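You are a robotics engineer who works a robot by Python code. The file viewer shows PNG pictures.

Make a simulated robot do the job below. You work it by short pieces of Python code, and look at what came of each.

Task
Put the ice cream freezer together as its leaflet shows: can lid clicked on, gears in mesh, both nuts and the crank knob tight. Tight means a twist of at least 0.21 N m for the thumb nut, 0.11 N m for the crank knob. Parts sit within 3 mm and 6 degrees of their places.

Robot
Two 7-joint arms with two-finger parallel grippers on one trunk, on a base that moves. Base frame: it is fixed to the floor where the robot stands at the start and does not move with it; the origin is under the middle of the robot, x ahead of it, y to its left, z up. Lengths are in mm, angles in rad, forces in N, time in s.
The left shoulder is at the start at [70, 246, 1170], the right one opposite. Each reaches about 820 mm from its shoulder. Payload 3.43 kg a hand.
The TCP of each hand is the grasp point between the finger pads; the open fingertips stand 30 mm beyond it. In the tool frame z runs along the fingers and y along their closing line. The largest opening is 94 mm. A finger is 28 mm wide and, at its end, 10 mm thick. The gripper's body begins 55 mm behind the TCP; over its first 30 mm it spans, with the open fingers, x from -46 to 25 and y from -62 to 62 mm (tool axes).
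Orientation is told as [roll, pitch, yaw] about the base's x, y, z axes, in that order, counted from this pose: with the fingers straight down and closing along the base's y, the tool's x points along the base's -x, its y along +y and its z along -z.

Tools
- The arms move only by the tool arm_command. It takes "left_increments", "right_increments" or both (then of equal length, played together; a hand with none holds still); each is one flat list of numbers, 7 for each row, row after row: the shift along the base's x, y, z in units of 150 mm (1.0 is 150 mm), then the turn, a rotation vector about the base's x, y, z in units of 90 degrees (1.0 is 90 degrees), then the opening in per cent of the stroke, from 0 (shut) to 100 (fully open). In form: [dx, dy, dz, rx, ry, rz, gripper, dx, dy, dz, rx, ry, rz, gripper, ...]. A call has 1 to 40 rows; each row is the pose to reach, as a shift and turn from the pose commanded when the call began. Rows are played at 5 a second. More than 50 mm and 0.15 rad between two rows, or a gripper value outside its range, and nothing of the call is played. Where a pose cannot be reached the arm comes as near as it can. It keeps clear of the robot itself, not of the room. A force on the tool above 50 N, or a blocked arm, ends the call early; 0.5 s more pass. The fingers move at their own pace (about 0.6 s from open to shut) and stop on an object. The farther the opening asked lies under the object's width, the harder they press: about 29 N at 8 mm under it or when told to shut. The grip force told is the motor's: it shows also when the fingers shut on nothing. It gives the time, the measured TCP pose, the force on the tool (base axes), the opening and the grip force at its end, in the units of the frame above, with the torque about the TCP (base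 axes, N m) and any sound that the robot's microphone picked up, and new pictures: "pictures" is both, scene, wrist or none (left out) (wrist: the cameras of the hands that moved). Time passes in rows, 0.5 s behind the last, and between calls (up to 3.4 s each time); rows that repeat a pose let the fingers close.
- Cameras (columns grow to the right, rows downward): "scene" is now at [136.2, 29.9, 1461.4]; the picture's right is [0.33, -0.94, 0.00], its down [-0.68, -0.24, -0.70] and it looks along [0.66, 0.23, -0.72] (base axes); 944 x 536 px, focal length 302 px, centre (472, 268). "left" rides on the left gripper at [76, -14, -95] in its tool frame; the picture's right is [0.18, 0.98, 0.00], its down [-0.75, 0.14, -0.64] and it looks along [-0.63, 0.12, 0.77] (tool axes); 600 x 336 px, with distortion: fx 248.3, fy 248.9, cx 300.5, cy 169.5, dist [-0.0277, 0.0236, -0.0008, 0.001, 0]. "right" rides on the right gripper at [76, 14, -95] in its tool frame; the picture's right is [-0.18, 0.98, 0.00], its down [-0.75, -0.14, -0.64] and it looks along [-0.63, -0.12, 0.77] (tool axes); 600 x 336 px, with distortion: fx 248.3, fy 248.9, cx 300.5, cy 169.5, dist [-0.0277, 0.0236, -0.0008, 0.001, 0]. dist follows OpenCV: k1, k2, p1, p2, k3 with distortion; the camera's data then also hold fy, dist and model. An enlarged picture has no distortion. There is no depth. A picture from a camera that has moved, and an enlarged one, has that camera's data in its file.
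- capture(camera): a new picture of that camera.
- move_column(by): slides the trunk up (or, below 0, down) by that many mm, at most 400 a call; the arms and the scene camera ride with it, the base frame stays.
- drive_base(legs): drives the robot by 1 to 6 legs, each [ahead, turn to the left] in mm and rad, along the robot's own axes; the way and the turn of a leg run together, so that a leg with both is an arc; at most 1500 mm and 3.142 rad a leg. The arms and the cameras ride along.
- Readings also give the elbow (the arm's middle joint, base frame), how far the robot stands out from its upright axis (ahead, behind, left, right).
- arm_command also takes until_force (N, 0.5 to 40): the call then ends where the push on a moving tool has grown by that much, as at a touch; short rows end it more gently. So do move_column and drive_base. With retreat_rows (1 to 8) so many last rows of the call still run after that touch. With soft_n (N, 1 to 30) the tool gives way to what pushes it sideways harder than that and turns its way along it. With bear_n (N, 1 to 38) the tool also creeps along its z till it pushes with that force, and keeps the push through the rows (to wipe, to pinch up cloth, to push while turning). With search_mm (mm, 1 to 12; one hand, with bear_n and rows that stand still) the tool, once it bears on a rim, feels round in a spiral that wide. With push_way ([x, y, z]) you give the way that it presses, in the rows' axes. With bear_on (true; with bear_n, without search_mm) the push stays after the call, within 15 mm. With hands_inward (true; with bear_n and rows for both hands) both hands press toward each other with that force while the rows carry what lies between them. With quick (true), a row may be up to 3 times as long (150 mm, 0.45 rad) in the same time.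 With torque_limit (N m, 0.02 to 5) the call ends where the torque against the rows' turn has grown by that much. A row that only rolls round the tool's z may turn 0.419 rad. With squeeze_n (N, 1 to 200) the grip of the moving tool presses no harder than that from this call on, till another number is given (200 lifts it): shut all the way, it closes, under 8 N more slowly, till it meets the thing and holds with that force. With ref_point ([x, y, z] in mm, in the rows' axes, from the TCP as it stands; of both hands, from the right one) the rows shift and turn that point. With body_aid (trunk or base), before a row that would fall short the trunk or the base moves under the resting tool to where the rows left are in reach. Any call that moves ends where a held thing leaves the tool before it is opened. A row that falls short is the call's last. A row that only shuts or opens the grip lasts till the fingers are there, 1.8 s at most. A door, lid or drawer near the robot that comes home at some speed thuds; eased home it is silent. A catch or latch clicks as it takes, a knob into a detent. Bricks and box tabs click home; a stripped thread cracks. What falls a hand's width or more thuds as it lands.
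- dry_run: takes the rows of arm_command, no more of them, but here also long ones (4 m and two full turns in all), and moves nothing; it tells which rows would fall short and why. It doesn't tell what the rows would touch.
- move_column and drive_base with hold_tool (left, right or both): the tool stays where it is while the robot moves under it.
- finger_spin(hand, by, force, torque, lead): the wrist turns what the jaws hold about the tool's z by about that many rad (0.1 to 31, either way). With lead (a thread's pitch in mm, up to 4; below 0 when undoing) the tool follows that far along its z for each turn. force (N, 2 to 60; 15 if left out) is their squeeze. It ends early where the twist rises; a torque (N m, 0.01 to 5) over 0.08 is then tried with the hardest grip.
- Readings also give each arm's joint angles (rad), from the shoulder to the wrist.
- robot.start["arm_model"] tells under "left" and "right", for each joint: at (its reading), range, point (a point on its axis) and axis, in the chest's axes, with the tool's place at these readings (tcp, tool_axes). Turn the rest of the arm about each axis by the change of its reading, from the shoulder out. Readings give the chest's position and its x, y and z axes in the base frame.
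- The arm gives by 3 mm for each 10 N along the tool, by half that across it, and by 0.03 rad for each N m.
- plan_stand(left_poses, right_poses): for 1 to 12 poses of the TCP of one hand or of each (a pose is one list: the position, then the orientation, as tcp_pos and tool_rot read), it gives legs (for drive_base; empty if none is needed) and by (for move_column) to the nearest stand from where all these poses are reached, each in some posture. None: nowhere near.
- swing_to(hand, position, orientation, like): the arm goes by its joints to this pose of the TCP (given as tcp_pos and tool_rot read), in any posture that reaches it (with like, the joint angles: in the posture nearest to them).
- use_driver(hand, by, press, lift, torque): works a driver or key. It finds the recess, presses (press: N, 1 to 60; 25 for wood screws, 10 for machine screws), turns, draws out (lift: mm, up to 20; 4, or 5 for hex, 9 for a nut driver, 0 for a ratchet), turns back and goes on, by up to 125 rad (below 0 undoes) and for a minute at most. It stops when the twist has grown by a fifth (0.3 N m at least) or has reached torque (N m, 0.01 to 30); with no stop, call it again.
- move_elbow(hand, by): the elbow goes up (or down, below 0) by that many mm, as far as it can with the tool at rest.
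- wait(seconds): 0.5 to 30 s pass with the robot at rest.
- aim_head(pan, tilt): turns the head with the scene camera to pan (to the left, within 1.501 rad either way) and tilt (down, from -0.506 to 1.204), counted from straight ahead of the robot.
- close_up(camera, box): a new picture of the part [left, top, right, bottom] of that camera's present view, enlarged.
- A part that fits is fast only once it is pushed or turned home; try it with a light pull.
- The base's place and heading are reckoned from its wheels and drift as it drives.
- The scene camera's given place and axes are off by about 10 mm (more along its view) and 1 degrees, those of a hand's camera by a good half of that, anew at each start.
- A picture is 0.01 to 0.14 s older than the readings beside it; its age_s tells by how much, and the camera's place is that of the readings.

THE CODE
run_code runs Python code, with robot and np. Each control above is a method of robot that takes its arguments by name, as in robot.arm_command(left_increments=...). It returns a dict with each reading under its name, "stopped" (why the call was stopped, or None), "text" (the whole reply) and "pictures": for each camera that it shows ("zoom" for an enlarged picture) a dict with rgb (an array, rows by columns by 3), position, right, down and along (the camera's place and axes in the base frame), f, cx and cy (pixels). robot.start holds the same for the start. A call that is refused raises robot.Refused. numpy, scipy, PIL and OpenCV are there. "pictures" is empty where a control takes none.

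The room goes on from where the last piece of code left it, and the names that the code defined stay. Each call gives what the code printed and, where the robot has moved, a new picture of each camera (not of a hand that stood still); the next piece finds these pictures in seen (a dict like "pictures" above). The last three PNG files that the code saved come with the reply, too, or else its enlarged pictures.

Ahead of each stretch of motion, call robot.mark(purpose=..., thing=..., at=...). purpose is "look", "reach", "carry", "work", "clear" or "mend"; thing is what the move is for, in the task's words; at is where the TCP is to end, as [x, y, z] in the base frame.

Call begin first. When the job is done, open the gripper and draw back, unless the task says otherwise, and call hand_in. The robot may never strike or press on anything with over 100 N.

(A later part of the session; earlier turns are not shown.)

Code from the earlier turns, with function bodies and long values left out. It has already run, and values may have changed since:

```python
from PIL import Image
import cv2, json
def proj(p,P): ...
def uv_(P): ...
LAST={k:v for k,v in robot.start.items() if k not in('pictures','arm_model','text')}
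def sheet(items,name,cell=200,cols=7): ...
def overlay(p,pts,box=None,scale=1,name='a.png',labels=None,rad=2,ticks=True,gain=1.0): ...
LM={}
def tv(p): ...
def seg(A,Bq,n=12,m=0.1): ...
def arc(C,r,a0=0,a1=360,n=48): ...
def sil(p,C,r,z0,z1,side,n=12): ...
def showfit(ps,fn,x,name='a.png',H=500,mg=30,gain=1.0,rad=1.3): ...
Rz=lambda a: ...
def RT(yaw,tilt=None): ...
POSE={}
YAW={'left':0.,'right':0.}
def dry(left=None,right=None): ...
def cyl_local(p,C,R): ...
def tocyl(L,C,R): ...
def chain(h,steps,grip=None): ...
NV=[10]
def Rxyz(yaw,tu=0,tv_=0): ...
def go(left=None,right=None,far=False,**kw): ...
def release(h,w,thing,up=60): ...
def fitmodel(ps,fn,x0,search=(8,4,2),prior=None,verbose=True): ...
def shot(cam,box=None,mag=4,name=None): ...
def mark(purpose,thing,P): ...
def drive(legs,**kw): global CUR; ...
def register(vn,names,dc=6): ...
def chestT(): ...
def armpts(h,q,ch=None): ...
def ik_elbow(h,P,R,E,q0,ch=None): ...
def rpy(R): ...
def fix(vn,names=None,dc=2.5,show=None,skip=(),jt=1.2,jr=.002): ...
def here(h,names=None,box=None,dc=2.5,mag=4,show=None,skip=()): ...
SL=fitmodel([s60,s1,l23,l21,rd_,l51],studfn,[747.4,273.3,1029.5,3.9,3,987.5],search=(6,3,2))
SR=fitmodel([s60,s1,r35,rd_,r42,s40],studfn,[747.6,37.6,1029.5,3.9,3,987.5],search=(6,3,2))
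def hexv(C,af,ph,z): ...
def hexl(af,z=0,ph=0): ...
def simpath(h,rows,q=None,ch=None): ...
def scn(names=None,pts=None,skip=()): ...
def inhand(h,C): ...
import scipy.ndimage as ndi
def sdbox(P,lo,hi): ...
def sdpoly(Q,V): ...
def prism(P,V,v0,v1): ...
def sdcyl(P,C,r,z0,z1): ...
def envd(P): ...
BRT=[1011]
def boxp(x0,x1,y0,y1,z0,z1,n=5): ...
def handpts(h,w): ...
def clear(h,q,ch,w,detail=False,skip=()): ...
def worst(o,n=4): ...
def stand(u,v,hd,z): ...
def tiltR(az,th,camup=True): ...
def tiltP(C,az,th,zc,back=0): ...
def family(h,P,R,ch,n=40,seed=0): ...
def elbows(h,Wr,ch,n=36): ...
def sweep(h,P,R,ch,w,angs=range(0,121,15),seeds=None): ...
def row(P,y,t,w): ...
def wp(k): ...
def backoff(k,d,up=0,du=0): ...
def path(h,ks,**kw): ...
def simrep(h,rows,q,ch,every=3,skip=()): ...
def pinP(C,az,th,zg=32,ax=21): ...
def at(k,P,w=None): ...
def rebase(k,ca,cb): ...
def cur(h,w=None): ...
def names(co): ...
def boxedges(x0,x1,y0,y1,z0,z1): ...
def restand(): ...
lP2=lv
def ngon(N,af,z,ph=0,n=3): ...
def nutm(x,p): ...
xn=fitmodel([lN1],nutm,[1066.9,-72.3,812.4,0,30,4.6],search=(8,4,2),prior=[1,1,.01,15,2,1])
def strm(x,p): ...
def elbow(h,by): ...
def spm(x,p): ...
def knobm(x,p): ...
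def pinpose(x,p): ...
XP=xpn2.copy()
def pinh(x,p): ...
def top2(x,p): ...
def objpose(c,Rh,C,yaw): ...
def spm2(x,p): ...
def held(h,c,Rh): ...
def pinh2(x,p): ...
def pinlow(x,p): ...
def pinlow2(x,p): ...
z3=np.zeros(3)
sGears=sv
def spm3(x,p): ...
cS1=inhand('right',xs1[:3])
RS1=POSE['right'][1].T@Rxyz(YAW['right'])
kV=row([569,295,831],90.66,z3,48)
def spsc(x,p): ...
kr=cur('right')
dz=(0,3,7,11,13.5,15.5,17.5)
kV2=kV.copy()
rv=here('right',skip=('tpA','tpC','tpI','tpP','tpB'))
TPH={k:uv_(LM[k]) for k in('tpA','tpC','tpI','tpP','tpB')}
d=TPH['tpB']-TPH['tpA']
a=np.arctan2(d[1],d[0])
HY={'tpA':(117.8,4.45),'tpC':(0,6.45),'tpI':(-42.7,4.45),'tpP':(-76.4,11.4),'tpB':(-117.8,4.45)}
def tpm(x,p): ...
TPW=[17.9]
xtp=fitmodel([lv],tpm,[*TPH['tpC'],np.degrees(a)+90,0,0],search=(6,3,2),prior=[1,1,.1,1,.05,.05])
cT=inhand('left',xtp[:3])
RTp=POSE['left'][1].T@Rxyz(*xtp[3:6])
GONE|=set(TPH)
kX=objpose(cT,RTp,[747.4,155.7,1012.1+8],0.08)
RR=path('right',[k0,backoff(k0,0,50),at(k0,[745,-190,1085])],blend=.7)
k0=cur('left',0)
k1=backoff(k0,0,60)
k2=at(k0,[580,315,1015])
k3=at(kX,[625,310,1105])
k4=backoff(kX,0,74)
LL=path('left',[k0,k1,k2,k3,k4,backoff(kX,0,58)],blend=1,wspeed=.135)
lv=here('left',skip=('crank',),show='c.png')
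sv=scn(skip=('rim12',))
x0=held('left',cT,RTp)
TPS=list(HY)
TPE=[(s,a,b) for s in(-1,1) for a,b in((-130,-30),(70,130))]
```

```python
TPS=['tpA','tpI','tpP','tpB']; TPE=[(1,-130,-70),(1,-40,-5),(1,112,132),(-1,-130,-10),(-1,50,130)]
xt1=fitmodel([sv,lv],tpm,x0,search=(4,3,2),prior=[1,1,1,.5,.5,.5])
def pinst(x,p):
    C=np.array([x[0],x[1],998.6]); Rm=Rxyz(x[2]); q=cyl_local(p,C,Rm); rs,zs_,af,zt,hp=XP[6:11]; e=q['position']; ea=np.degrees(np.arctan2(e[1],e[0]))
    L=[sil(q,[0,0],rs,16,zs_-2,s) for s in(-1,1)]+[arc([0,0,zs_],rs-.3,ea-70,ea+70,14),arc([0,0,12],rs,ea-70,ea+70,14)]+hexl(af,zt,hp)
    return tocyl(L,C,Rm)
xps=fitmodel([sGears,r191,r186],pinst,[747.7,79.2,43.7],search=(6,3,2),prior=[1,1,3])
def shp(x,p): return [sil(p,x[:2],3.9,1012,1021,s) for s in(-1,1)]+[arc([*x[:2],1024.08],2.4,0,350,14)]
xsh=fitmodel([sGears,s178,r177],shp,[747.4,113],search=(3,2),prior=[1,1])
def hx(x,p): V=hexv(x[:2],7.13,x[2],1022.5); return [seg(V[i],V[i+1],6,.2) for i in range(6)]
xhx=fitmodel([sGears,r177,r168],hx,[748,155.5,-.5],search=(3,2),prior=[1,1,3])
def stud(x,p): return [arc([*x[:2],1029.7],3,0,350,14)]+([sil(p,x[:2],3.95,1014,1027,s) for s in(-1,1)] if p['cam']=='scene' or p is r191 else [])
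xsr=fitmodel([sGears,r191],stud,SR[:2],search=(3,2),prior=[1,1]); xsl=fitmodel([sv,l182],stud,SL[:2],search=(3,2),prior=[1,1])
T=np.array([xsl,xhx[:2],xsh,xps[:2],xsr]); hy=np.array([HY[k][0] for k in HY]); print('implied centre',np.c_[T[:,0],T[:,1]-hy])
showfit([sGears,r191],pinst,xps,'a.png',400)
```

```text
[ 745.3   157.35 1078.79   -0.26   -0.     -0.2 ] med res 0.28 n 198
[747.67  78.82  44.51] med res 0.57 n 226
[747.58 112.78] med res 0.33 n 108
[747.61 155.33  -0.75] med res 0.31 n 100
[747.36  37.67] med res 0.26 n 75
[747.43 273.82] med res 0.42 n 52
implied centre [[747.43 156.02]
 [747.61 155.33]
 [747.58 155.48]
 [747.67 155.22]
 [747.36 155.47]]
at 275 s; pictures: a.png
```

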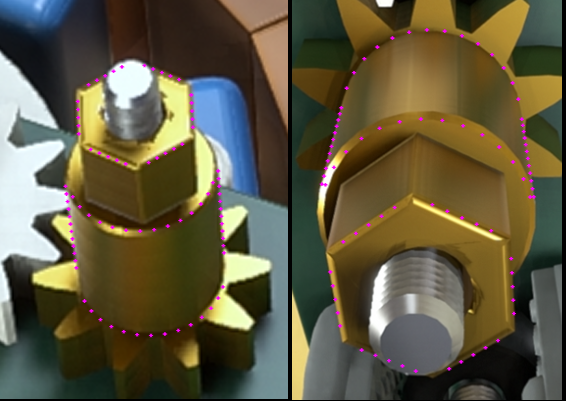

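```python
cT=inhand('left',xt1[:3]); RTp=POSE['left'][1].T@Rxyz(xt1[3],xt1[4],xt1[5]*.3); TGT=np.array([747.55,155.5])
def tpgoal(z):
    k=objpose(cT,RTp,[*TGT,z],0.0); k[3]=YAW['left']+(k[3]-YAW['left']+180)%360-180; return k
kk=tpgoal(1048.8); kk[:2]-=(kk[:2]-POSE['left'][0][:2])*.1
LL=np.array([backoff(kk,0,d) for d in(25,19,13,7,2,0)])
r=go(left=LL,until_force=4)
def tpfit(show=True):
    global lv,sv
    lv=here('left',skip=('crank',)); sv=scn(skip=('rim12',)); x0=held('left',cT,RTp); print(x0)
    x=fitmodel([sv,lv],tpm,x0,search=(4,3,2),prior=[1,1,1,.5,.5,.5]); Rm=Rxyz(*x[3:6])
    print('hole - pin',np.array([(x[:3]+Rm@[0,y,-8])[:2] for y in hy])-T,'underside',x[2]-8)
    showfit([sv],tpm,x,'a.png',600,mg=70); return x
TPS=['tpA','tpI','tpB']; xt2=tpfit()
```

```text
left: P[ 746.25  156.15 1072.13] yaw 270.28 tilt[-0.4  -0.01] w 35.7 gf 29.3 F[ 0.03 -0.76 -1.7 ] T[-0.03  0.   -0.01] q[1.23 0.78 2.06 2.   0.54 2.4  1.54] elb[ 513.  381. 1165.]
t 277.3 chest z 1224.7 stopped: 
  lag left [-1.08  0.69  0.  ] miss [-1.   -0.85 -0.64]
l196 shift [0.23 1.33 0.9 ] rot deg [ 0.04 -0.03 -0.09] stand [2.42 0.97] -0.43 med 0.6 []
  used ['nut1', 'rim3', 'rim4', 'rim5', 'rim6', 'rim12', 'rim13', 'rim14', 'rim15', 'nut2'] dropped []
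left true TCP [ 747.27  156.55 1072.47] yaw 270.18 [-0.34 -0.05]
s197 shift [-0.17 -0.03  0.03] rot deg [-0.    0.01  0.  ] stand [2.42 0.97] -0.43 med 0.35 []
  used ['nut1', 'rim2', 'rim3', 'rim4', 'rim10', 'rim11', 'rim13', 'rim14', 'rim15', 'rim16', 'nut2'] dropped []
[ 747.38  155.23 1048.51    0.28   -0.01   -0.06]
[ 747.3   155.06 1048.53    0.26   -0.01   -0.26] med res 0.33 n 175
hole - pin [[-0.63 -0.96]
 [-0.27 -0.26]
 [-0.05 -0.42]
 [ 0.01 -0.15]
 [ 0.51 -0.41]] underside 1040.5278621428183
at 277 s; pictures: scene, left, a.png
```

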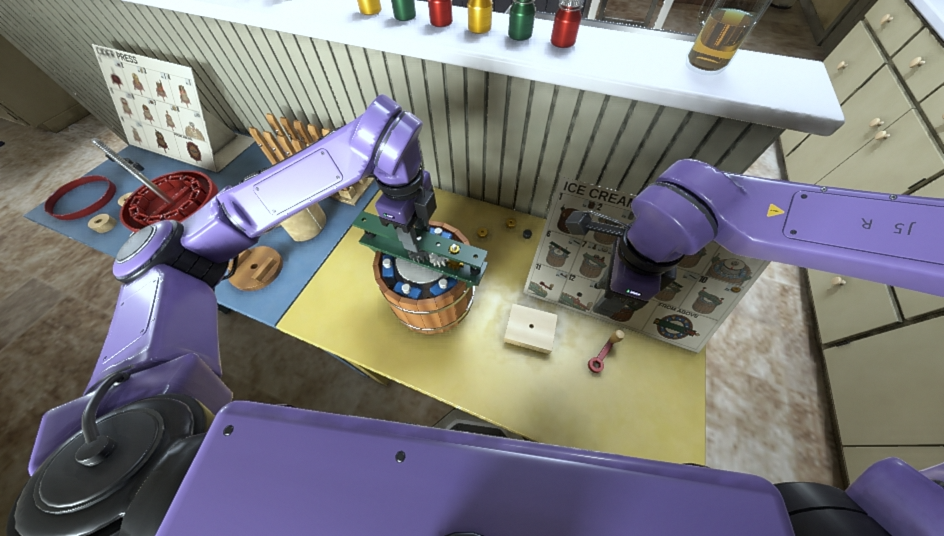

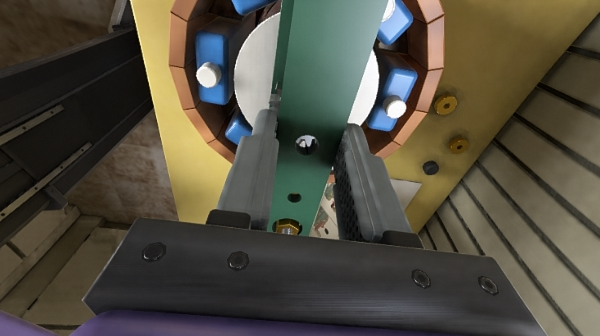

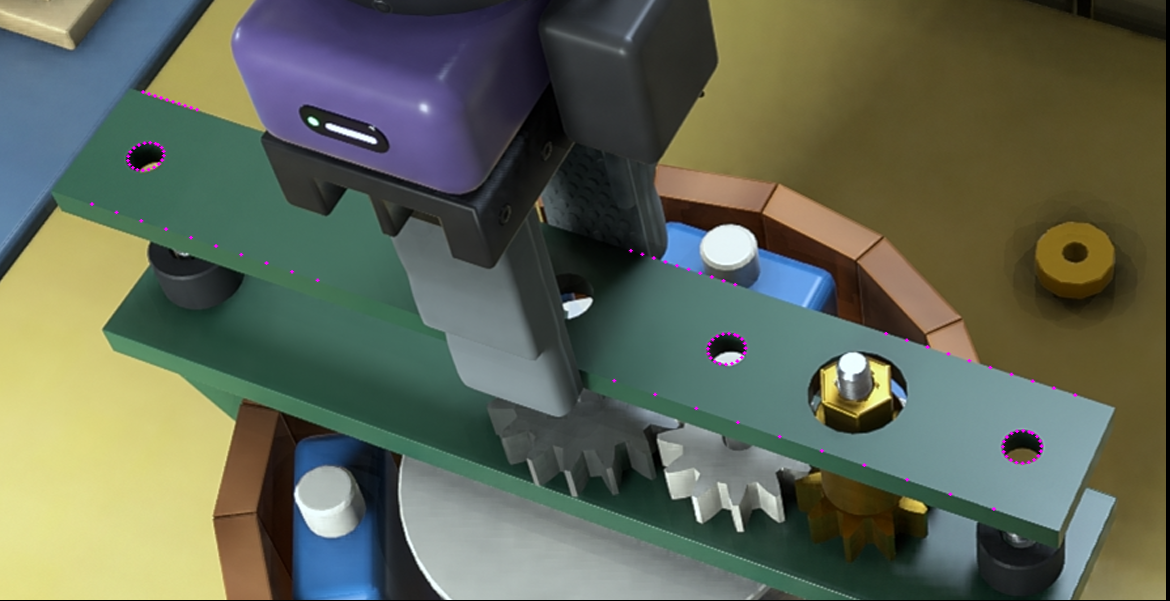

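```python
k=cur('left'); k[:2]+=[.2,.35]; k[3]-=.17
r=go(left=np.array([k-np.r_[0,0,d,0,0,0,0,0] for d in(1,2.5,4.5,7,10,12,14,16,18,20,23,26,28,30,31.5)]),until_force=7)
TPS=['tpA','tpI','tpB']; xt3=tpfit()
```

```text
left: P[ 747.58  156.94 1044.68] yaw 270.27 tilt[-0.33 -0.12] w 35.7 gf 29.3 F[-0.42 -0.26  1.1 ] T[-0.02  0.02  0.03] q[1.16 0.79 2.05 2.   0.52 2.33 1.57] elb[ 510.  382. 1147.]
t 281.0 chest z 1224.6 stopped: stopped in row 15 (left hand): the force on the tool changed by as much as was asked; the commanded pose now l
l198 shift [0.66 0.59 0.8 ] rot deg [-0.01  0.06 -0.09] stand [2.42 0.97] -0.43 med 0.69 []
  used ['nut1', 'rim3', 'rim4', 'rim6', 'rim12', 'rim13', 'rim14', 'rim15', 'nut2'] dropped ['rim5']
left true TCP [ 747.67  156.45 1044.73] yaw 270.18 [-0.3 -0.1]
s199 shift [-0.11 -0.05 -0.02] rot deg [-0.    0.01  0.  ] stand [2.42 0.97] -0.43 med 0.38 []
  used ['nut1', 'rim2', 'rim3', 'rim4', 'rim10', 'rim11', 'rim13', 'rim14', 'rim15', 'rim16', 'nut2'] dropped []
[ 747.8   155.15 1020.76    0.27    0.04   -0.11]
[ 747.75  154.97 1020.59    0.29    0.08   -0.17] med res 0.34 n 168
hole - pin [[-0.26 -1.04]
 [ 0.17 -0.35]
 [ 0.41 -0.5 ]
 [ 0.48 -0.23]
 [ 1.01 -0.49]] underside 1012.5876584344184
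at 281 s; pictures: scene, left, a.png
```

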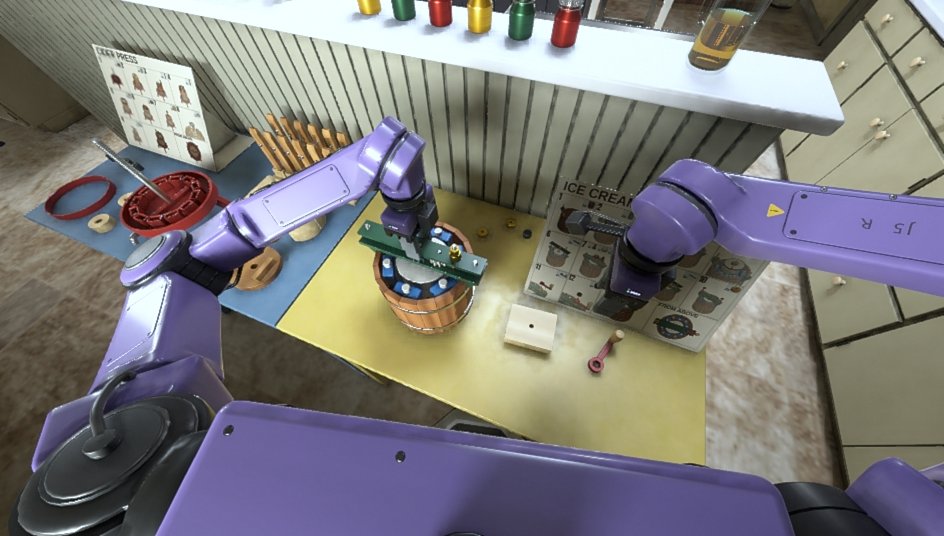

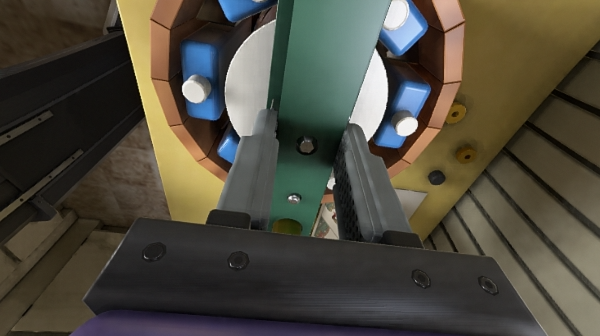

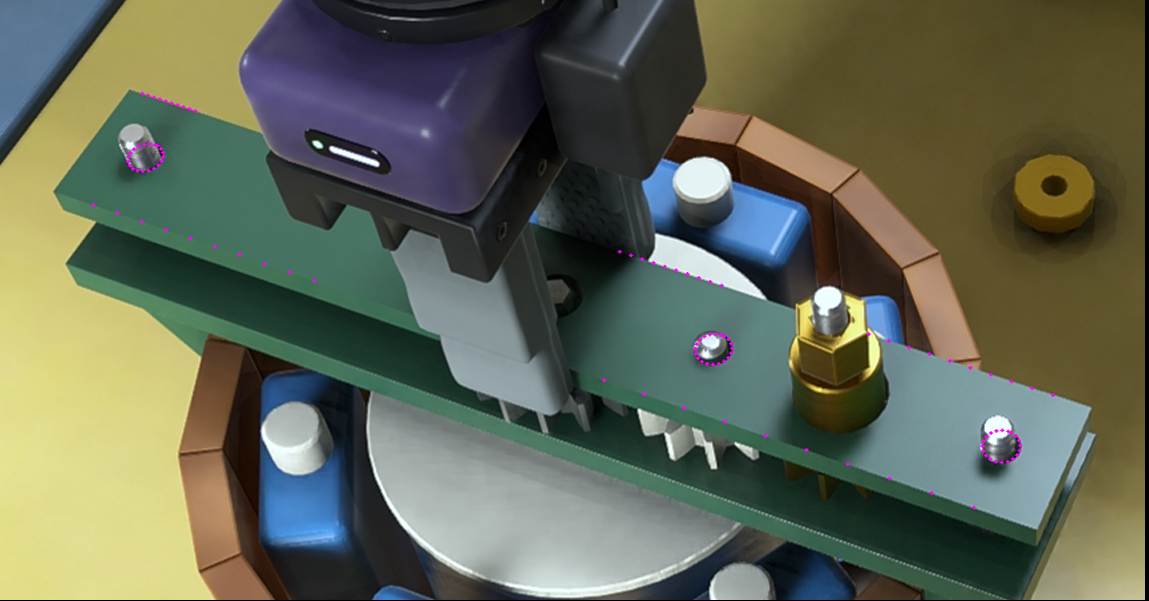

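```python
def strip(p,C,r,z0,z1,s=30):
    e=p['position'][:2]-C; ea=np.arctan2(e[1],e[0]); a=ea+np.linspace(-1.1,1.1,int(2.2*r*s)); z=np.arange(z1,z0,-1/s); A_,Z_=np.meshgrid(a,z)
    uv=proj(p,np.stack([C[0]+r*np.cos(A_),C[1]+r*np.sin(A_),Z_],-1).reshape(-1,3)).reshape(*A_.shape,2).astype(np.float32); return cv2.remap(p['rgb'],uv[...,0],uv[...,1],cv2.INTER_CUBIC)
ims=[strip(r191,xsr,3.9,1012,1030),strip(l108,xsl,3.9,1012,1030),strip(r186,np.array([747.5,78.8]),3.9,1043,1061),strip(lP2,np.array([747.3,79.2]),3.9,1043,1061)]
Image.fromarray(np.hstack(ims)).save('a.png')
for im in ims:
    g=im[40:500,60:-60].mean((1,2)); g=(g-ndi.gaussian_filter1d(g,25))*np.hanning(len(g)); F=np.abs(np.fft.rfft(g,8192)); fr=np.fft.rfftfreq(8192,1/30); m=(fr>.35)&(fr<1.5); print('pitch',1/fr[m][F[m].argmax()])
BRT[0]=1034; CH=chestT(); Rst=stand(380,-107,-10,1172)
kY=row([736,308,1110],270,z3,44); kYR=rebase(kY,CH,Rst); print(kYR)
qY=simpath('left',path('left',[cur('left'),kY]))[-1][0]
for Ez in(1330,1420):
    q,e=ik_elbow('left',kY[:3],RT(270),np.array([470,400,Ez]),qY,CH); print(Ez,q,e,armpts('left',q,CH)[2][3])
    n2=row([977.8,108.5,831],287,z3,42); s2=row([747.4,273.8,1055],290,z3,30); n1=row([1041.7,43,831],285,z3,42); s1=row([747.4,37.7,1055],315,z3,30); kb=row([1025.7,-1.8,831],340,z3,56); sb=row([747.5,79,1085],300,z3,30)
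    for a,b in((kYR,n2),(n2,s2),(s2,n1),(n1,s1),(s1,kb),(kb,sb)):
        m=(a+b)/2; m[0]=880; m[2]=1090; q=simrep('left',path('left',[a,m,b])[1:],q,Rst,100,skip=[(a_,b_) for a_ in('tips','fing') for b_ in('tub',)])
```

```text
pitch 1.2525993883792048
pitch 1.2468797564687977
pitch 1.8083885209713024
pitch 1.2468797564687977
[ 901.46  109.   1057.4   244.96    0.      0.      0.     44.  ]
1330 [2.41 1.04 0.79 1.88 1.4  1.73 1.44] 0.007386621559264991 [ 417.95  411.   1333.03]
0 [ 895.  109. 1068.  252.] elb [ 652.  340. 1282.] q [2.44 1.05 0.79 1.9  1.4  1.77 1.55] err 0 [(('body', 'counter'), 103.9), (('wrist', 'counter'), 108.3), (('fore', 'counter'), 111.3)]
10 [978. 108. 831. 287.] elb [ 740.  274. 1190.] q [1.74 0.8  0.87 1.44 1.47 1.2  2.25] err 0 [(('fore', 'tub'), 57.9), (('fore', 'bridge'), 58.4), (('cam', 'tub'), 62.3)]
0 [964. 120. 868. 287.] elb [ 722.  297. 1210.] q [1.86 0.89 0.84 1.56 1.43 1.27 2.25] err 0 [(('cam', 'tub'), 50.7), (('body', 'tub'), 59.7), (('fore', 'bridge'), 72.5)]
11 [ 747.  274. 1055.  290.] elb [ 473.  405. 1103.] q [2.28 2.   1.26 2.32 0.46 2.69 1.33] err 0 [(('body', 'bridge'), 76.0), (('body', 'studs'), 81.7), (('back', 'bridge'), 93.0)]
0 [ 779.  246. 1063.  289.] elb [ 516.  409. 1124.] q [2.41 1.85 1.1  2.26 0.58 2.58 1.52] err 0 [(('body', 'bridge'), 84.4), (('body', 'studs'), 89.2), (('back', 'bridge'), 101.4)]
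12 [1042.   43.  831.  285.] elb [ 771.  200. 1143.] q [1.5  0.53 1.18 1.   1.36 1.4  2.05] err 0 [(('body', 'wall'), 17.3), (('wrist', 'wall'), 21.3), (('fore', 'wall'), 24.3)]
0 [1020.   43.  866.  287.] elb [ 763.  228. 1167.] q [1.6  0.64 1.17 1.21 1.32 1.44 2.17] err 0 [(('body', 'wall'), 38.7), (('wrist', 'wall'), 42.9), (('fore', 'wall'), 45.9)]
11 [ 747.   38. 1055.  315.] elb [ 667.  356. 1172.] q [1.5  1.2  1.91 2.42 0.98 2.22 2.98] err 0 [(('body', 'pin'), 49.3), (('body', 'bridge'), 76.0), (('body', 'studs'), 81.7)]
0 [ 786.   32. 1065.  319.] elb [ 684.  342. 1176.] q [1.54 1.12 1.88 2.27 0.93 2.25 2.95] err 0 [(('body', 'pin'), 68.2), (('elbow', 'bridge'), 83.7), (('body', 'bridge'), 86.2)]
11 [1026.   -2.  831.  340.] elb [ 756.  192. 1071.] q [1.15 0.5  1.85 1.06 0.68 1.75 2.96] err 0 [(('elbow', 'bridge'), -35.4), (('upper', 'bridge'), -25.4), (('fore', 'bridge'), -18.7)]
0 [1006.    4.  866.  337.] elb [ 751.  221. 1084.] q [1.19 0.6  1.84 1.25 0.68 1.83 2.96] err 0 [(('elbow', 'bridge'), -21.8), (('upper', 'bridge'), -11.8), (('fore', 'bridge'), -3.8)]
11 [ 748.   79. 1085.  300.] elb [ 629.  380. 1183.] q [1.57 1.35 1.96 2.42 1.03 2.3  2.54] err 0 [(('body', 'pin'), 80.7), (('back', 'pin'), 98.3), (('body', 'bridge'), 106.0)]
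1420 [2.68 0.79 0.39 1.88 1.79 1.43 1.43] 0.0053875702757226465 [ 421.86  369.49 1401.93]
0 [ 895.  109. 1068.  252.] elb [ 635.  299. 1354.] q [2.72 0.79 0.38 1.9  1.79 1.45 1.54] err 0 [(('body', 'counter'), 103.9), (('wrist', 'counter'), 108.3), (('fore', 'counter'), 111.3)]
10 [978. 108. 831. 287.] elb [ 753.  235. 1236.] q [1.94 0.61 0.5  1.44 1.87 0.96 2.22] err 0 [(('cam', 'tub'), 62.3), (('fore', 'tub'), 69.7), (('body', 'tub'), 75.7)]
0 [964. 120. 868. 287.] elb [ 735.  254. 1264.] q [2.09 0.67 0.44 1.56 1.84 1.01 2.23] err 0 [(('cam', 'tub'), 50.7), (('body', 'tub'), 59.7), (('ring', 'tub'), 76.7)]
11 [ 747.  274. 1055.  290.] elb [ 476.  404. 1096.] q [2.33 2.01 1.21 2.32 0.39 2.75 1.27] err 0 [(('body', 'bridge'), 76.0), (('body', 'studs'), 81.7), (('back', 'bridge'), 93.0)]
0 [ 779.  246. 1063.  289.] elb [ 519.  408. 1116.] q [2.5  1.86 1.02 2.26 0.51 2.64 1.46] err 0 [(('body', 'bridge'), 84.4), (('body', 'studs'), 89.2), (('back', 'bridge'), 101.4)]
12 [1042.   43.  831.  285.] elb [ 772.  198. 1148.] q [1.53 0.52 1.12 1.   1.42 1.37 2.06] err 0 [(('body', 'wall'), 17.3), (('wrist', 'wall'), 21.3), (('fore', 'wall'), 24.3)]
0 [1020.   43.  866.  287.] elb [ 764.  225. 1174.] q [1.63 0.62 1.11 1.21 1.37 1.41 2.18] err 0 [(('body', 'wall'), 38.7), (('wrist', 'wall'), 42.9), (('fore', 'wall'), 45.9)]
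11 [ 747.   38. 1055.  315.] elb [ 667.  356. 1172.] q [1.5  1.2  1.91 2.42 0.98 2.22 2.98] err 0 [(('body', 'pin'), 49.3), (('body', 'bridge'), 76.0), (('body', 'studs'), 81.7)]
0 [ 786.   32. 1065.  319.] elb [ 684.  342. 1176.] q [1.54 1.12 1.88 2.27 0.93 2.25 2.95] err 0 [(('body', 'pin'), 68.2), (('elbow', 'bridge'), 83.7), (('body', 'bridge'), 86.2)]
11 [1026.   -2.  831.  340.] elb [ 756.  192. 1071.] q [1.15 0.5  1.85 1.06 0.68 1.75 2.96] err 0 [(('elbow', 'bridge'), -35.4), (('upper', 'bridge'), -25.4), (('fore', 'bridge'), -18.7)]
0 [1006.    4.  866.  337.] elb [ 751.  221. 1084.] q [1.19 0.6  1.84 1.25 0.68 1.83 2.96] err 0 [(('elbow', 'bridge'), -21.8), (('upper', 'bridge'), -11.8), (('fore', 'bridge'), -3.8)]
11 [ 748.   79. 1085.  300.] elb [ 629.  380. 1183.] q [1.57 1.35 1.96 2.42 1.03 2.3  2.54] err 0 [(('body', 'pin'), 80.7), (('back', 'pin'), 98.3), (('body', 'bridge'), 106.0)]
at 281 s; pictures: a.png
```

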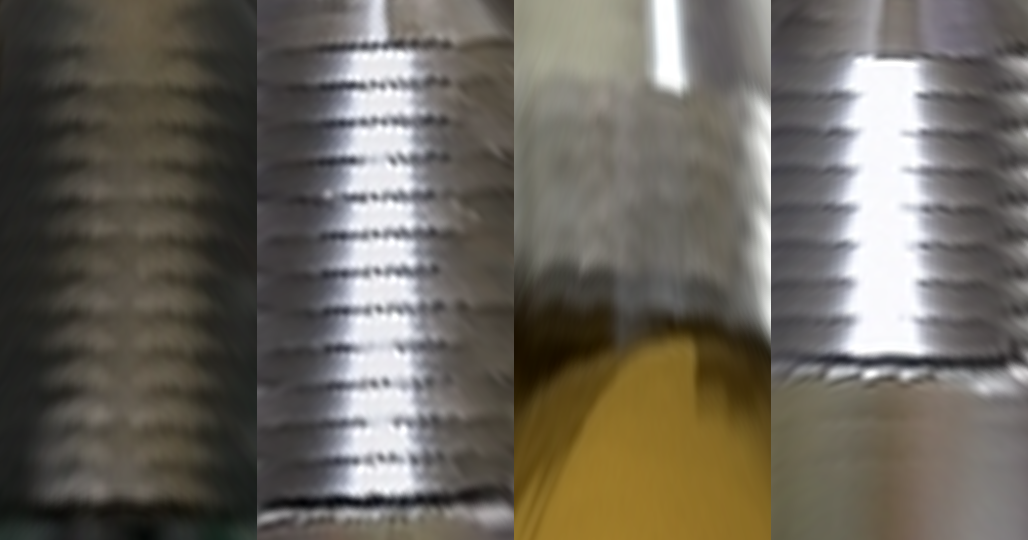

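```python
kY=row([736,308,1110],-70,z3,44); kYR=rebase(kY,CH,Rst)
q,e=ik_elbow('left',kY[:3],RT(-70),np.array([440,340,1430]),np.array([2.8,.6,.2,1.9,-.4,-1.3,-.7]),CH); qY2=q.copy(); print(q,e,armpts('left',q,CH)[2][3])
q0=simpath('left',[backoff(cur('left'),0,60)])[-1][0]
for s in np.linspace(0,1,9):
    qq=q0+(qY2-q0)*s; P,R,a=armpts('left',qq,CH); print(P.round(),a[3].round(),worst(clear('left',qq,CH,50),2))
n2=row([977.8,108.5,831],-73,z3,42); s2=row([747.4,273.8,1055],-45,z3,30); n1=row([1041.7,43,831],-45,z3,42); s1=row([747.4,37.7,1055],-45,z3,30); kb=row([1029,-3,831],-37,z3,56); sb=row([747.5,79,1085],-45,z3,30)
for a,b in((kYR,n2),(n2,s2),(s2,n1),(n1,s1),(s1,kb),(kb,sb)):
    m=(a+b)/2; m[0]=880; m[2]=1090; q=simrep('left',path('left',[a,m,b])[-1:] if False else path('left',[a,m,b]),q,Rst,100,skip=[(a_,b_) for a_ in('tips','fing') for b_ in('tub',)])
```

```text
[ 2.75  0.64  0.25  1.88 -0.42 -1.3  -0.69] 0.001512412770596786 [ 428.83  339.01 1432.27]
[ 748.  156. 1105.] [ 525.  383. 1183.] [(('tips', 'tub'), 94.6), (('body', 'pin'), 111.6)]
[ 839.  168. 1121.] [ 534.  379. 1216.] [(('tips', 'tub'), 101.1), (('body', 'bridge'), 113.0)]
[ 908.  155. 1169.] [ 537.  376. 1251.] [(('tips', 'counter'), 106.2), (('fing', 'counter'), 117.3)]
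[ 942.  117. 1214.] [ 535.  371. 1286.] [(('tips', 'counter'), 71.6), (('fing', 'counter'), 89.8)]
[ 940.   74. 1229.] [ 525.  366. 1320.] [(('tips', 'counter'), 72.2), (('fing', 'counter'), 90.6)]
[ 912.   56. 1202.] [ 510.  360. 1353.] [(('tips', 'counter'), 106.4), (('fing', 'counter'), 121.4)]
[ 867.   90. 1152.] [ 489.  354. 1383.] [(('cam', 'pin'), 95.7), (('cam', 'bridge'), 109.7)]
[ 810.  181. 1111.] [ 461.  347. 1410.] [(('tips', 'tub'), 96.4), (('cam', 'bridge'), 108.1)]
[ 736.  308. 1110.] [ 429.  339. 1432.] [(('tips', 'tub'), 104.4), (('fing', 'tub'), 123.6)]
0 [ 897.  109. 1064.  -93.] elb [ 630.  266. 1384.] q [ 2.78  0.63  0.24  1.9  -0.4  -1.31 -0.65] err 0 [(('wrist', 'counter'), 105.4), (('body', 'counter'), 105.6), (('fore', 'counter'), 108.4)]
9 [978. 108. 831. -73.] elb [ 759.  201. 1258.] q [ 2.01  0.47  0.3   1.44 -0.53 -0.84 -0.57] err 0 [(('cam', 'tub'), 62.3), (('fore', 'tub'), 73.9), (('body', 'tub'), 75.7)]
0 [973. 112. 843. -72.] elb [ 753.  206. 1269.] q [ 2.06  0.48  0.28  1.48 -0.53 -0.84 -0.55] err 0 [(('cam', 'tub'), 57.4), (('body', 'tub'), 70.4), (('fore', 'tub'), 79.2)]
12 [ 747.  274. 1055.  -45.] elb [ 562.   85. 1452.] q [ 2.95 -0.16 -0.79  2.32  0.6  -0.96 -1.36] err 0 [(('body', 'bridge'), 76.0), (('body', 'studs'), 81.7), (('back', 'bridge'), 93.0)]
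0 [ 758.  265. 1058.  -45.] elb [ 564.   79. 1450.] q [ 2.94 -0.18 -0.75  2.3   0.62 -0.98 -1.33] err 0 [(('body', 'bridge'), 78.8), (('body', 'studs'), 82.9), (('back', 'bridge'), 95.8)]
13 [1042.   43.  831.  -45.] elb [ 765.   30. 1210.] q [ 1.8  -0.19 -0.39  1.    0.84 -1.05 -0.61] err 0 [(('body', 'wall'), 19.4), (('wrist', 'wall'), 21.2), (('fore', 'wall'), 24.2)]
0 [1034.   43.  843.  -45.] elb [ 760.   25. 1226.] q [ 1.85 -0.21 -0.39  1.08  0.84 -1.03 -0.63] err 0 [(('body', 'wall'), 26.6), (('wrist', 'wall'), 28.4), (('fore', 'wall'), 31.4)]
12 [ 747.   38. 1055.  -45.] elb [ 553.    5. 1431.] q [ 2.95 -0.38 -0.07  2.24  0.85 -1.13 -0.7 ] err 40 [(('body', 'pin'), 36.1), (('body', 'bridge'), 50.6), (('body', 'studs'), 59.2)]
0 [ 760.   36. 1058.  -45.] elb [ 553.    5. 1431.] q [ 2.95 -0.38 -0.07  2.2   0.84 -1.15 -0.66] err 35 [(('body', 'pin'), 47.8), (('body', 'bridge'), 59.4), (('body', 'studs'), 67.1)]
12 [1029.   -3.  831.  -37.] elb [ 757.   14. 1218.] q [ 1.83 -0.24 -0.3   1.03  0.74 -1.01 -0.36] err 0 [(('fore', 'board'), 7.1), (('wrist', 'board'), 23.0), (('wrist', 'wall'), 34.2)]
0 [1022.   -1.  843.  -37.] elb [ 753.   11. 1233.] q [ 1.89 -0.26 -0.29  1.11  0.74 -0.99 -0.39] err 0 [(('fore', 'board'), 8.1), (('wrist', 'board'), 16.8), (('ring', 'board'), 33.8)]
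12 [ 748.   79. 1085.  -45.] elb [ 553.   10. 1433.] q [ 2.95 -0.38 -0.27  2.21  0.89 -1.3  -0.81] err 44 [(('body', 'pin'), 61.3), (('body', 'bridge'), 80.5), (('back', 'pin'), 87.7)]
at 281 s; pictures: none, as the robot has not moved
```

```python
Rst=stand(442,-94,5,1223); kY=backoff(cur('left',44),0,62); kYR=rebase(kY,CH,Rst); print(kYR)
n2=row([977.8,108.5,831],287,z3,42); s2=row([747.4,273.8,1055],250,z3,30); n1=row([1041.7,43,831],105,z3,42); s1=row([747.4,37.7,1055],135,z3,30); kb=row([1032,-5,831],307,z3,56); sb=row([747.5,79,1085],200,z3,30)
n1b=row([1041.7,43,831],285,z3,42); s1b=row([747.4,37.7,1055],225,z3,30)
for name,q in(('as is',q0),('raised',ik_elbow('left',kY[:3],RT(270),np.array([500,380,1330]),q0,CH)[0])):
    print(name)
    for a,b in((kYR,n2),(n2,s2),(s2,n1b),(n1b,s1b),(s1b,kb),(kb,sb)):
        m=(a+b)/2; m[0]=890; m[2]=1090; out=simpath('left',path('left',[a,m,b]),q,Rst); q=out[-1][0]
        print(b[:4],out[-1][1][3].round(),q.round(2),worst(clear('left',q,Rst,40,skip=[(a_,'tub') for a_ in('tips','fing')]),3))
```

```text
[ 874.86   98.35 1105.13  260.13   -0.31   -0.04   -0.     44.  ]
as is
[977.8 108.5 831.  287. ] [ 691.  280. 1052.] [0.83 0.46 2.1  1.32 0.32 1.86 1.89] [(('fore', 'bridge'), -41.0), (('elbow', 'bridge'), -36.9), (('upper', 'bridge'), -26.9)]
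[ 747.4  273.8 1055.   250. ] [ 459.  446. 1246.] [1.03 1.71 2.17 2.4  1.06 1.89 1.24] [(('body', 'bridge'), 76.0), (('body', 'studs'), 81.7), (('back', 'bridge'), 93.0)]
[1041.7   43.   831.   285. ] [ 744.  186. 1084.] [1.03 0.11 2.01 0.8  0.42 1.72 1.83] [(('elbow', 'bridge'), -22.0), (('upper', 'bridge'), -12.0), (('fore', 'bridge'), -7.2)]
[ 747.4   37.7 1055.   225. ] [ 692.  359. 1165.] [1.27 0.78 1.92 2.4  0.69 2.29 1.44] [(('body', 'pin'), 49.3), (('body', 'bridge'), 76.0), (('elbow', 'bridge'), 79.1)]
[1032.   -5.  831.  307.] [ 743.  156. 1079.] [1.   0.01 2.06 0.77 0.31 1.75 2.25] [(('elbow', 'bridge'), -27.4), (('upper', 'bridge'), -17.4), (('fore', 'bridge'), -12.1)]
[ 747.5   79.  1085.   200. ] [ 658.  394. 1200.] [1.39 0.96 1.93 2.44 0.87 2.24 0.93] [(('body', 'pin'), 80.7), (('back', 'pin'), 98.3), (('body', 'bridge'), 106.0)]
raised
[977.8 108.5 831.  287. ] [ 746.  290. 1184.] [1.47 0.48 1.11 1.32 1.27 1.25 2.29] [(('fore', 'bridge'), 56.9), (('fore', 'tub'), 57.5), (('cam', 'tub'), 62.3)]
[ 747.4  273.8 1055.   250. ] [ 462.  446. 1201.] [2.24 1.71 1.01 2.4  0.87 2.1  1.14] [(('body', 'bridge'), 76.0), (('body', 'studs'), 81.7), (('back', 'bridge'), 93.0)]
[1041.7   43.   831.   285. ] [ 770.  192. 1151.] [1.35 0.13 1.24 0.8  1.28 1.37 2.04] [(('body', 'wall'), 17.3), (('wrist', 'wall'), 21.3), (('fore', 'wall'), 24.3)]
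[ 747.4   37.7 1055.   225. ] [ 681.  362. 1304.] [1.98 0.8  1.29 2.4  1.28 1.65 1.75] [(('body', 'pin'), 49.3), (('body', 'bridge'), 76.0), (('body', 'studs'), 81.7)]
[1032.   -5.  831.  307.] [ 771.  165. 1146.] [1.33 0.04 1.27 0.77 1.23 1.4  2.49] [(('fore', 'board'), 23.4), (('wrist', 'board'), 23.5), (('body', 'wall'), 27.6)]
[ 747.5   79.  1085.   200. ] [ 636.  394. 1310.] [2.1  0.97 1.26 2.44 1.34 1.73 1.13] [(('body', 'pin'), 80.7), (('back', 'pin'), 98.3), (('body', 'bridge'), 106.0)]
at 281 s; pictures: none, as the robot has not moved
```

```python
release('left',46,'top plate',62)
k0=cur('left'); k1=backoff(k0,0,62); k1[4:7]=0; k1[3]=276
r=go(left=path('left',[k0,k1]),far=True)
mark('reach','thumb nut',(977.8,108.5,831))
elbow('left',165)
sv=scn(skip=('rim12',)); sTop=sv; uv=proj(sv,[747,150,1010]); overlay(sv,[],[uv[0]-450,uv[1]-250,uv[0]+400,uv[1]+220],1.6,'a.png')
r=drive([[88,float(np.radians(-10))]])
```

```text
left: P[ 747.86  156.5  1044.59] yaw 270.27 tilt[-0.32 -0.11] w 45.6 gf 0.0 F[0.39 0.17 0.  ] T[ 0.05  0.   -0.04] q[1.16 0.79 2.05 2.   0.52 2.33 1.57] elb[ 510.  382. 1147.]
t 281.5 chest z 1224.7 stopped:  left_mean force: [-0.07, 0.13, 0.4] right_mean force: [-0.28, -0.13, 0.24]
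  lag left [ 0.19  0.05 -0.14] miss [ 0.19  0.05 -0.14]
left: P[ 748.59  156.72 1107.07] yaw 275.79 tilt[-0.14  0.07] w 45.6 gf 0.0 F[-0.26 -0.11 -0.1 ] T[-0.01  0.   -0.01] q[1.32 0.77 2.05 1.97 0.55 2.48 1.59] elb[ 519.  382. 1186.]
t 282.9 chest z 1224.7 stopped: 
  lag left [0.73 0.22 0.48] miss [0.73 0.22 0.48]
left: P[ 748.59  157.06 1106.57] yaw 275.82 tilt[-0.15  0.09] w 45.6 gf 0.0 F[ 0.38  0.71 -0.3 ] T[0.03 0.01 0.02] q[2.2  0.77 1.07 1.97 1.48 1.65 1.97] elb[ 490.  373. 1348.]
t 284.8 chest z 1224.4 stopped: 
s200 shift [-0.16 -0.13  0.03] rot deg [-0.    0.01 -0.  ] stand [2.42 0.97] -0.43 med 0.55 []
  used ['nut1', 'rim2', 'rim3', 'rim4', 'rim5', 'rim10', 'rim11', 'rim13', 'rim14', 'rim15', 'rim16', 'nut2'] dropped []
stopped None robot at [440.06 -94.47   0.  ] heading 5.3
left: P[ 876.69   97.44 1105.16] yaw 265.71 tilt[-0.    0.42] w 45.6 gf 0.0 F[-0.4  -0.49  0.5 ] T[0.02 0.02 0.02] q[2.2  0.76 1.07 1.97 1.48 1.66 1.96] elb[ 661.  354. 1351.]
right: P[ 812.96 -242.22 1082.32] yaw -98.28 tilt[ 0.28 -0.41] w 36.1 gf 0.2 F[ 0.38  0.71 -0.1 ] T[-0.01  0.    0.01] q[ 2.39  0.98  0.92  2.36  1.45  1.57 -0.61] elb[ 691. -549. 1346.]
at 287 s; pictures: scene, right, left, a.png
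```

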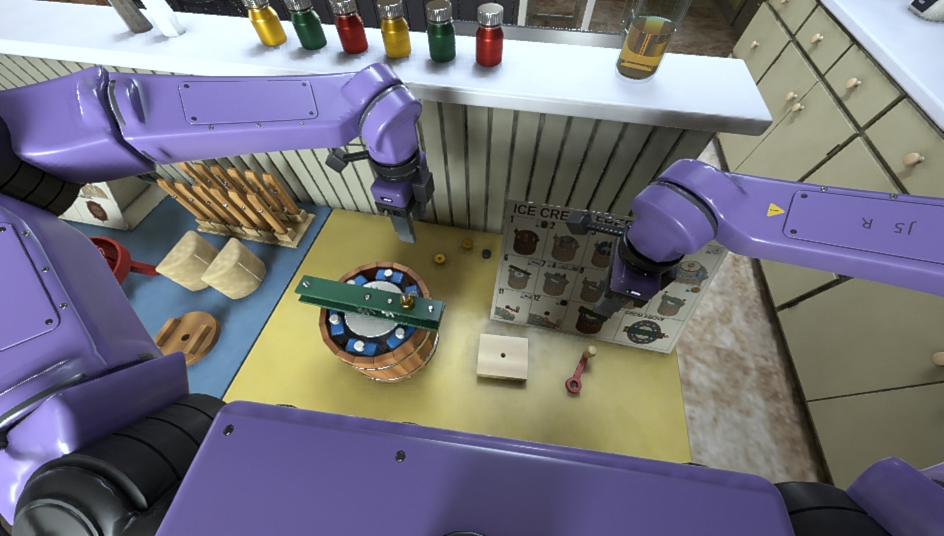

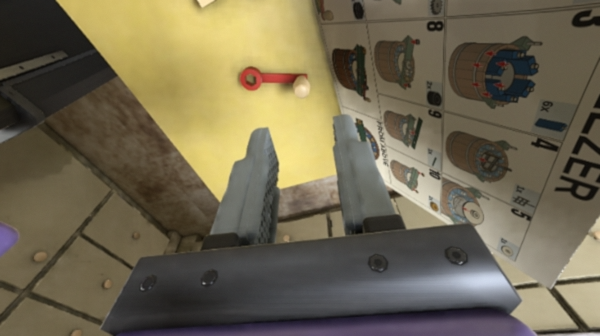

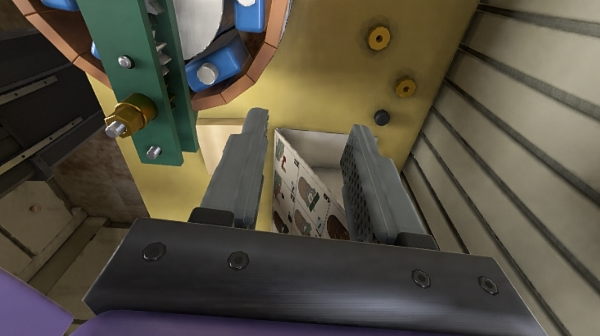

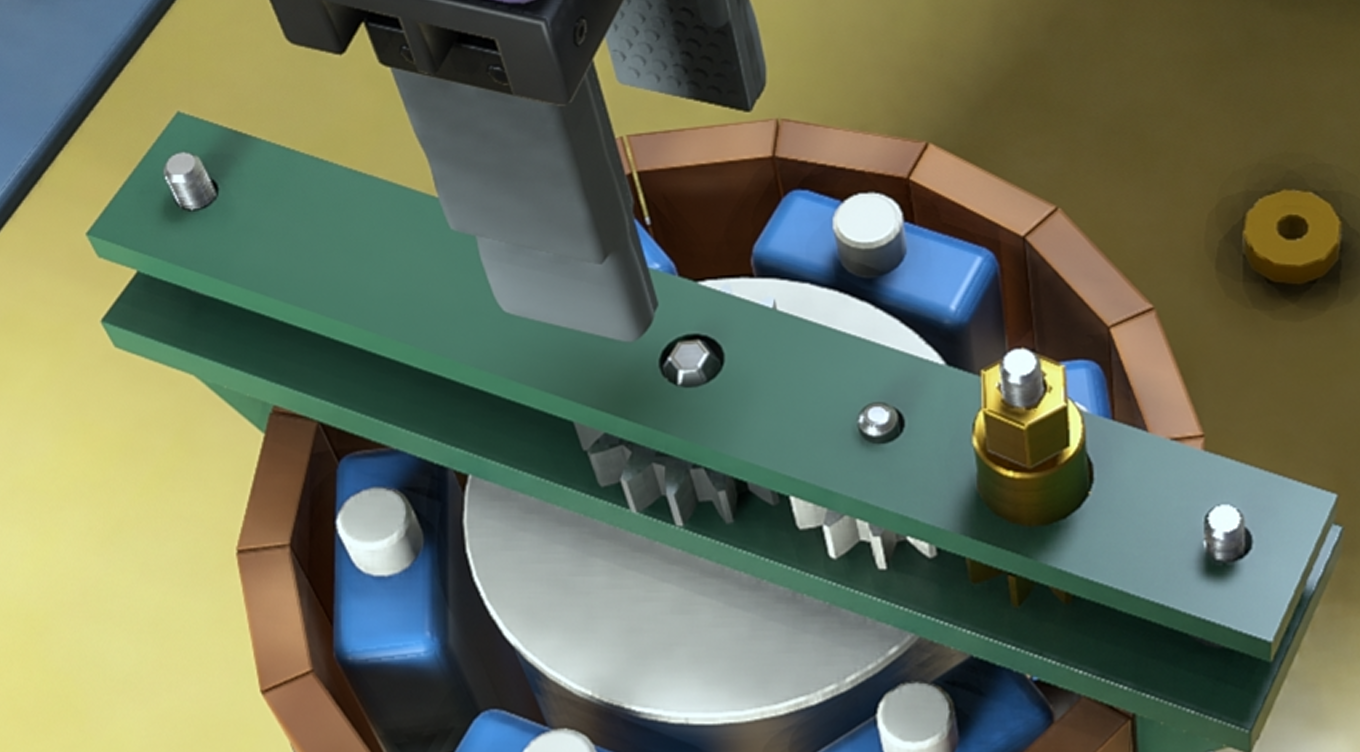

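```python
RBOX=[285,215,640,410]
NV[0]+=1; sn='s%d'%NV[0]; shot('scene',RBOX,6,sn)
it=register(sn,['nut1','nut2','crank','rim2','rim3','rim4','rim5','rim6','rim11','rim12','rim13','rim14','rim15','rim16'],dc=7); sheet(it,'c.png',cell=100,cols=17); globals()[sn]=tv(sn)
sR=fix(sn,jt=.4,jr=.0008); restand()
def scn(names=None,pts=None,skip=()):
    NV[0]+=1; vn='s%d'%NV[0]; shot('scene',RBOX,6,vn); return fix(vn,names=names,jt=.4,jr=.0008,skip=skip)
lv=here('left',skip=('crank',)); lR=lv; rv=here('right',names=['crank']); rR=rv
nm=lambda x,p:nutm(np.r_[x,xn[4:]],p)
N2=fitmodel([sR,lv,l196,sTop],nm,[977.8,108.5,812.3,1.5],search=(3,2),prior=[1,1,.3,8])
res=[]
for ph in(0,10,20):
    res.append(fitmodel([l108,r123,lv,lP2],nm,[*uv_(LM['nut1']),ph],search=(3,2),prior=[1,1,.3,10]))
def stud2(x,p): return [arc([*x[:3]],3,0,350,14)]+[sil(p,x[:2],3.95,1021.5,1028,s,6) for s in(-1,1)]
XSL=fitmodel([sR,sTop,l108],stud2,[*xsl,1029.7],search=(3,2),prior=[1,1,1]); XSR=fitmodel([sR,sTop,lv,r191],stud2,[*xsr,1029.7],search=(3,2),prior=[1,1,1])
Image.fromarray(np.hstack([showfit([lv,sR],nm,N2,None,300,gain=1.3),showfit([l108,lv],nm,res[0],None,300,gain=1.3)])).save('a.png')
```

```text
s201 shift [-0.    0.   -0.06] rot deg [0.01 0.   0.  ] stand [0.77 0.4 ] -0.24 med 0.7 [('rim13', np.float64(6.6))]
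s201 shift [-0.  0. -0.] rot deg [ 0.01 -0.    0.  ] stand [0.64 0.34] -0.24 med 0.53 []
s201 shift [-0.01 -0.03 -0.01] rot deg [ 0.01 -0.    0.  ] stand [0.64 0.34] -0.24 med 0.55 []
  used ['crank', 'nut1', 'rim1', 'rim2', 'rim3', 'rim4', 'rim5', 'rim6', 'rim7', 'rim10', 'rim11', 'rim12', 'rim13', 'rim14', 'rim15', 'rim16', 'nut2'] dropped []
left: P[ 874.12   98.16 1104.5 ] yaw 265.90 tilt[-0.01  0.42] w 45.6 gf 0.0 F[-0.4  -0.49  0.5 ] T[0.02 0.02 0.02] q[2.2  0.76 1.07 1.97 1.48 1.66 1.96] elb[ 661.  354. 1351.]
right: P[ 811.99 -240.67 1082.  ] yaw -98.09 tilt[ 0.28 -0.41] w 36.1 gf 0.2 F[ 0.38  0.71 -0.1 ] T[-0.01  0.    0.01] q[ 2.39  0.98  0.92  2.36  1.45  1.57 -0.61] elb[ 691. -549. 1346.]
chest [ 440.85  -94.16 1225.4 ] heading 5.11
l202 shift [-0.97  1.83  0.68] rot deg [-0.02 -0.12 -0.02] stand [0.64 0.34] -0.24 med 0.37 []
  used ['nut1', 'rim1', 'rim2', 'rim3', 'rim14', 'rim15', 'nut2'] dropped []
left true TCP [ 873.64   99.52 1105.25] yaw 265.85 [-0.02  0.3 ]
r203 shift [-0.43  0.04  0.12] rot deg [-0.    0.03 -0.01] stand [0.64 0.34] -0.24 med 0.11 []
  used ['crank'] dropped []
right true TCP [ 811.74 -241.04 1081.79] yaw -98.11 [ 0.28 -0.39]
[977.87 108.59 812.37   2.58] med res 0.37 n 208
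[1041.8    43.07  812.3    -8.54] med res 0.54 n 204
[1041.75   43.07  812.27   17.25] med res 0.50 n 200
[1041.77   43.07  812.29   19.16] med res 0.55 n 204
[ 747.44  273.55 1030.03] med res 0.17 n 78
[ 747.32   37.77 1029.92] med res 0.36 n 101
at 287 s; pictures: c.png, a.png
```

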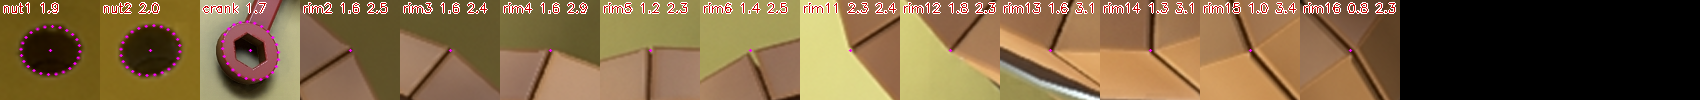

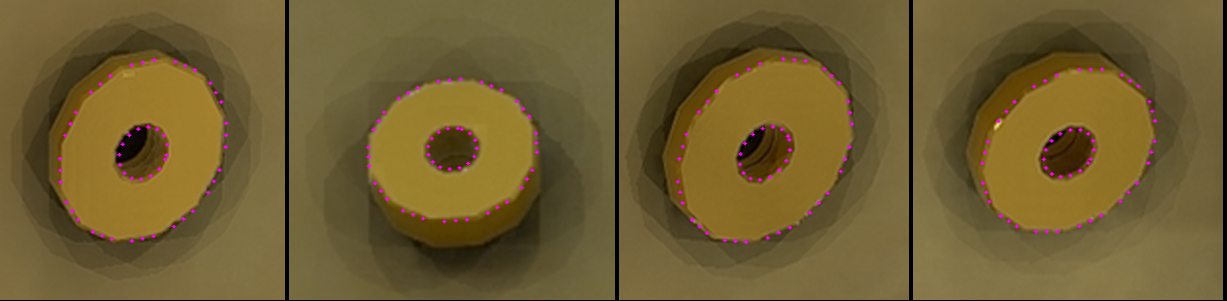

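```python
kN2=row([*N2[:2],832.5],286.5,z3,42); k0=cur('left')
LL=path('left',[k0,at(kN2,[962,108,1030]),backoff(kN2,42)],blend=1.2); simrep('left',np.vstack([LL,kN2]),np.array(LAST['left_joint angles']),chestT(),3); r=dry(left=LL); assert 'every row' in r['text']
mark('reach','thumb nut',kN2[:3])
r=go(left=LL,far=True)
lv=here('left',names=['nut2','nut1'],dc=3); x=fitmodel([lv],nm,N2,search=(5,3,2),prior=[1,1,.3,8])
simrep('left',[kN2],np.array(LAST['left_joint angles']),chestT()); showfit([lv],nm,x,'a.png',400,gain=1.3)
```

```text
0 [ 883.  100. 1097.  268.] elb [ 669.  352. 1344.] q [2.18 0.75 1.07 1.94 1.47 1.64 1.99] err 0 [(('tips', 'tub'), 87.5), (('fing', 'tub'), 107.1), (('body', 'counter'), 116.4)]
3 [ 954.  107. 1026.  284.] elb [ 713.  323. 1308.] q [1.96 0.61 1.04 1.65 1.44 1.5  2.2 ] err 0 [(('wrist', 'counter'), 47.3), (('fore', 'counter'), 50.3), (('ring', 'counter'), 54.6)]
6 [974. 108. 914. 286.] elb [ 740.  302. 1249.] q [1.72 0.52 1.01 1.48 1.4  1.31 2.28] err 0 [(('cam', 'tub'), 69.3), (('wrist', 'counter'), 69.5), (('body', 'tub'), 71.9)]
9 [978. 109. 832. 286.] elb [ 751.  281. 1200.] q [1.54 0.44 1.   1.31 1.38 1.17 2.29] err 0 [(('fore', 'tub'), 62.6), (('cam', 'tub'), 63.2), (('fore', 'bridge'), 67.5)]
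{'left': 9} every row is in reach
left: P[977.12 110.29 873.92] yaw 286.48 tilt[0.15 0.23] w 42.0 gf 0.0 F[-0.31 -0.52 -0.1 ] T[-0.03 -0.01  0.03] q[1.63 0.47 1.01 1.39 1.4  1.25 2.28] elb[ 743.  289. 1228.]
t 289.1 chest z 1224.7 stopped: 
  lag left [-0.75  1.7  -0.58] miss [-0.75  1.7  -0.58]
l204 shift [ 1.36 -0.19  0.25] rot deg [-0.   -0.02  0.01] stand [0.64 0.34] -0.24 med 0.12 []
  used ['nut2'] dropped []
left true TCP [978.99 108.58 873.06] yaw 286.49 [0.13 0.21]
[977.84 108.44 812.33   0.78] med res 0.20 n 52
0 [978. 109. 832. 286.] elb [ 750.  282. 1199.] q [1.54 0.43 1.   1.31 1.38 1.18 2.29] err 0 [(('fore', 'tub'), 62.5), (('cam', 'tub'), 63.2), (('fore', 'bridge'), 67.2)]
at 289 s; pictures: scene, left, a.png
```

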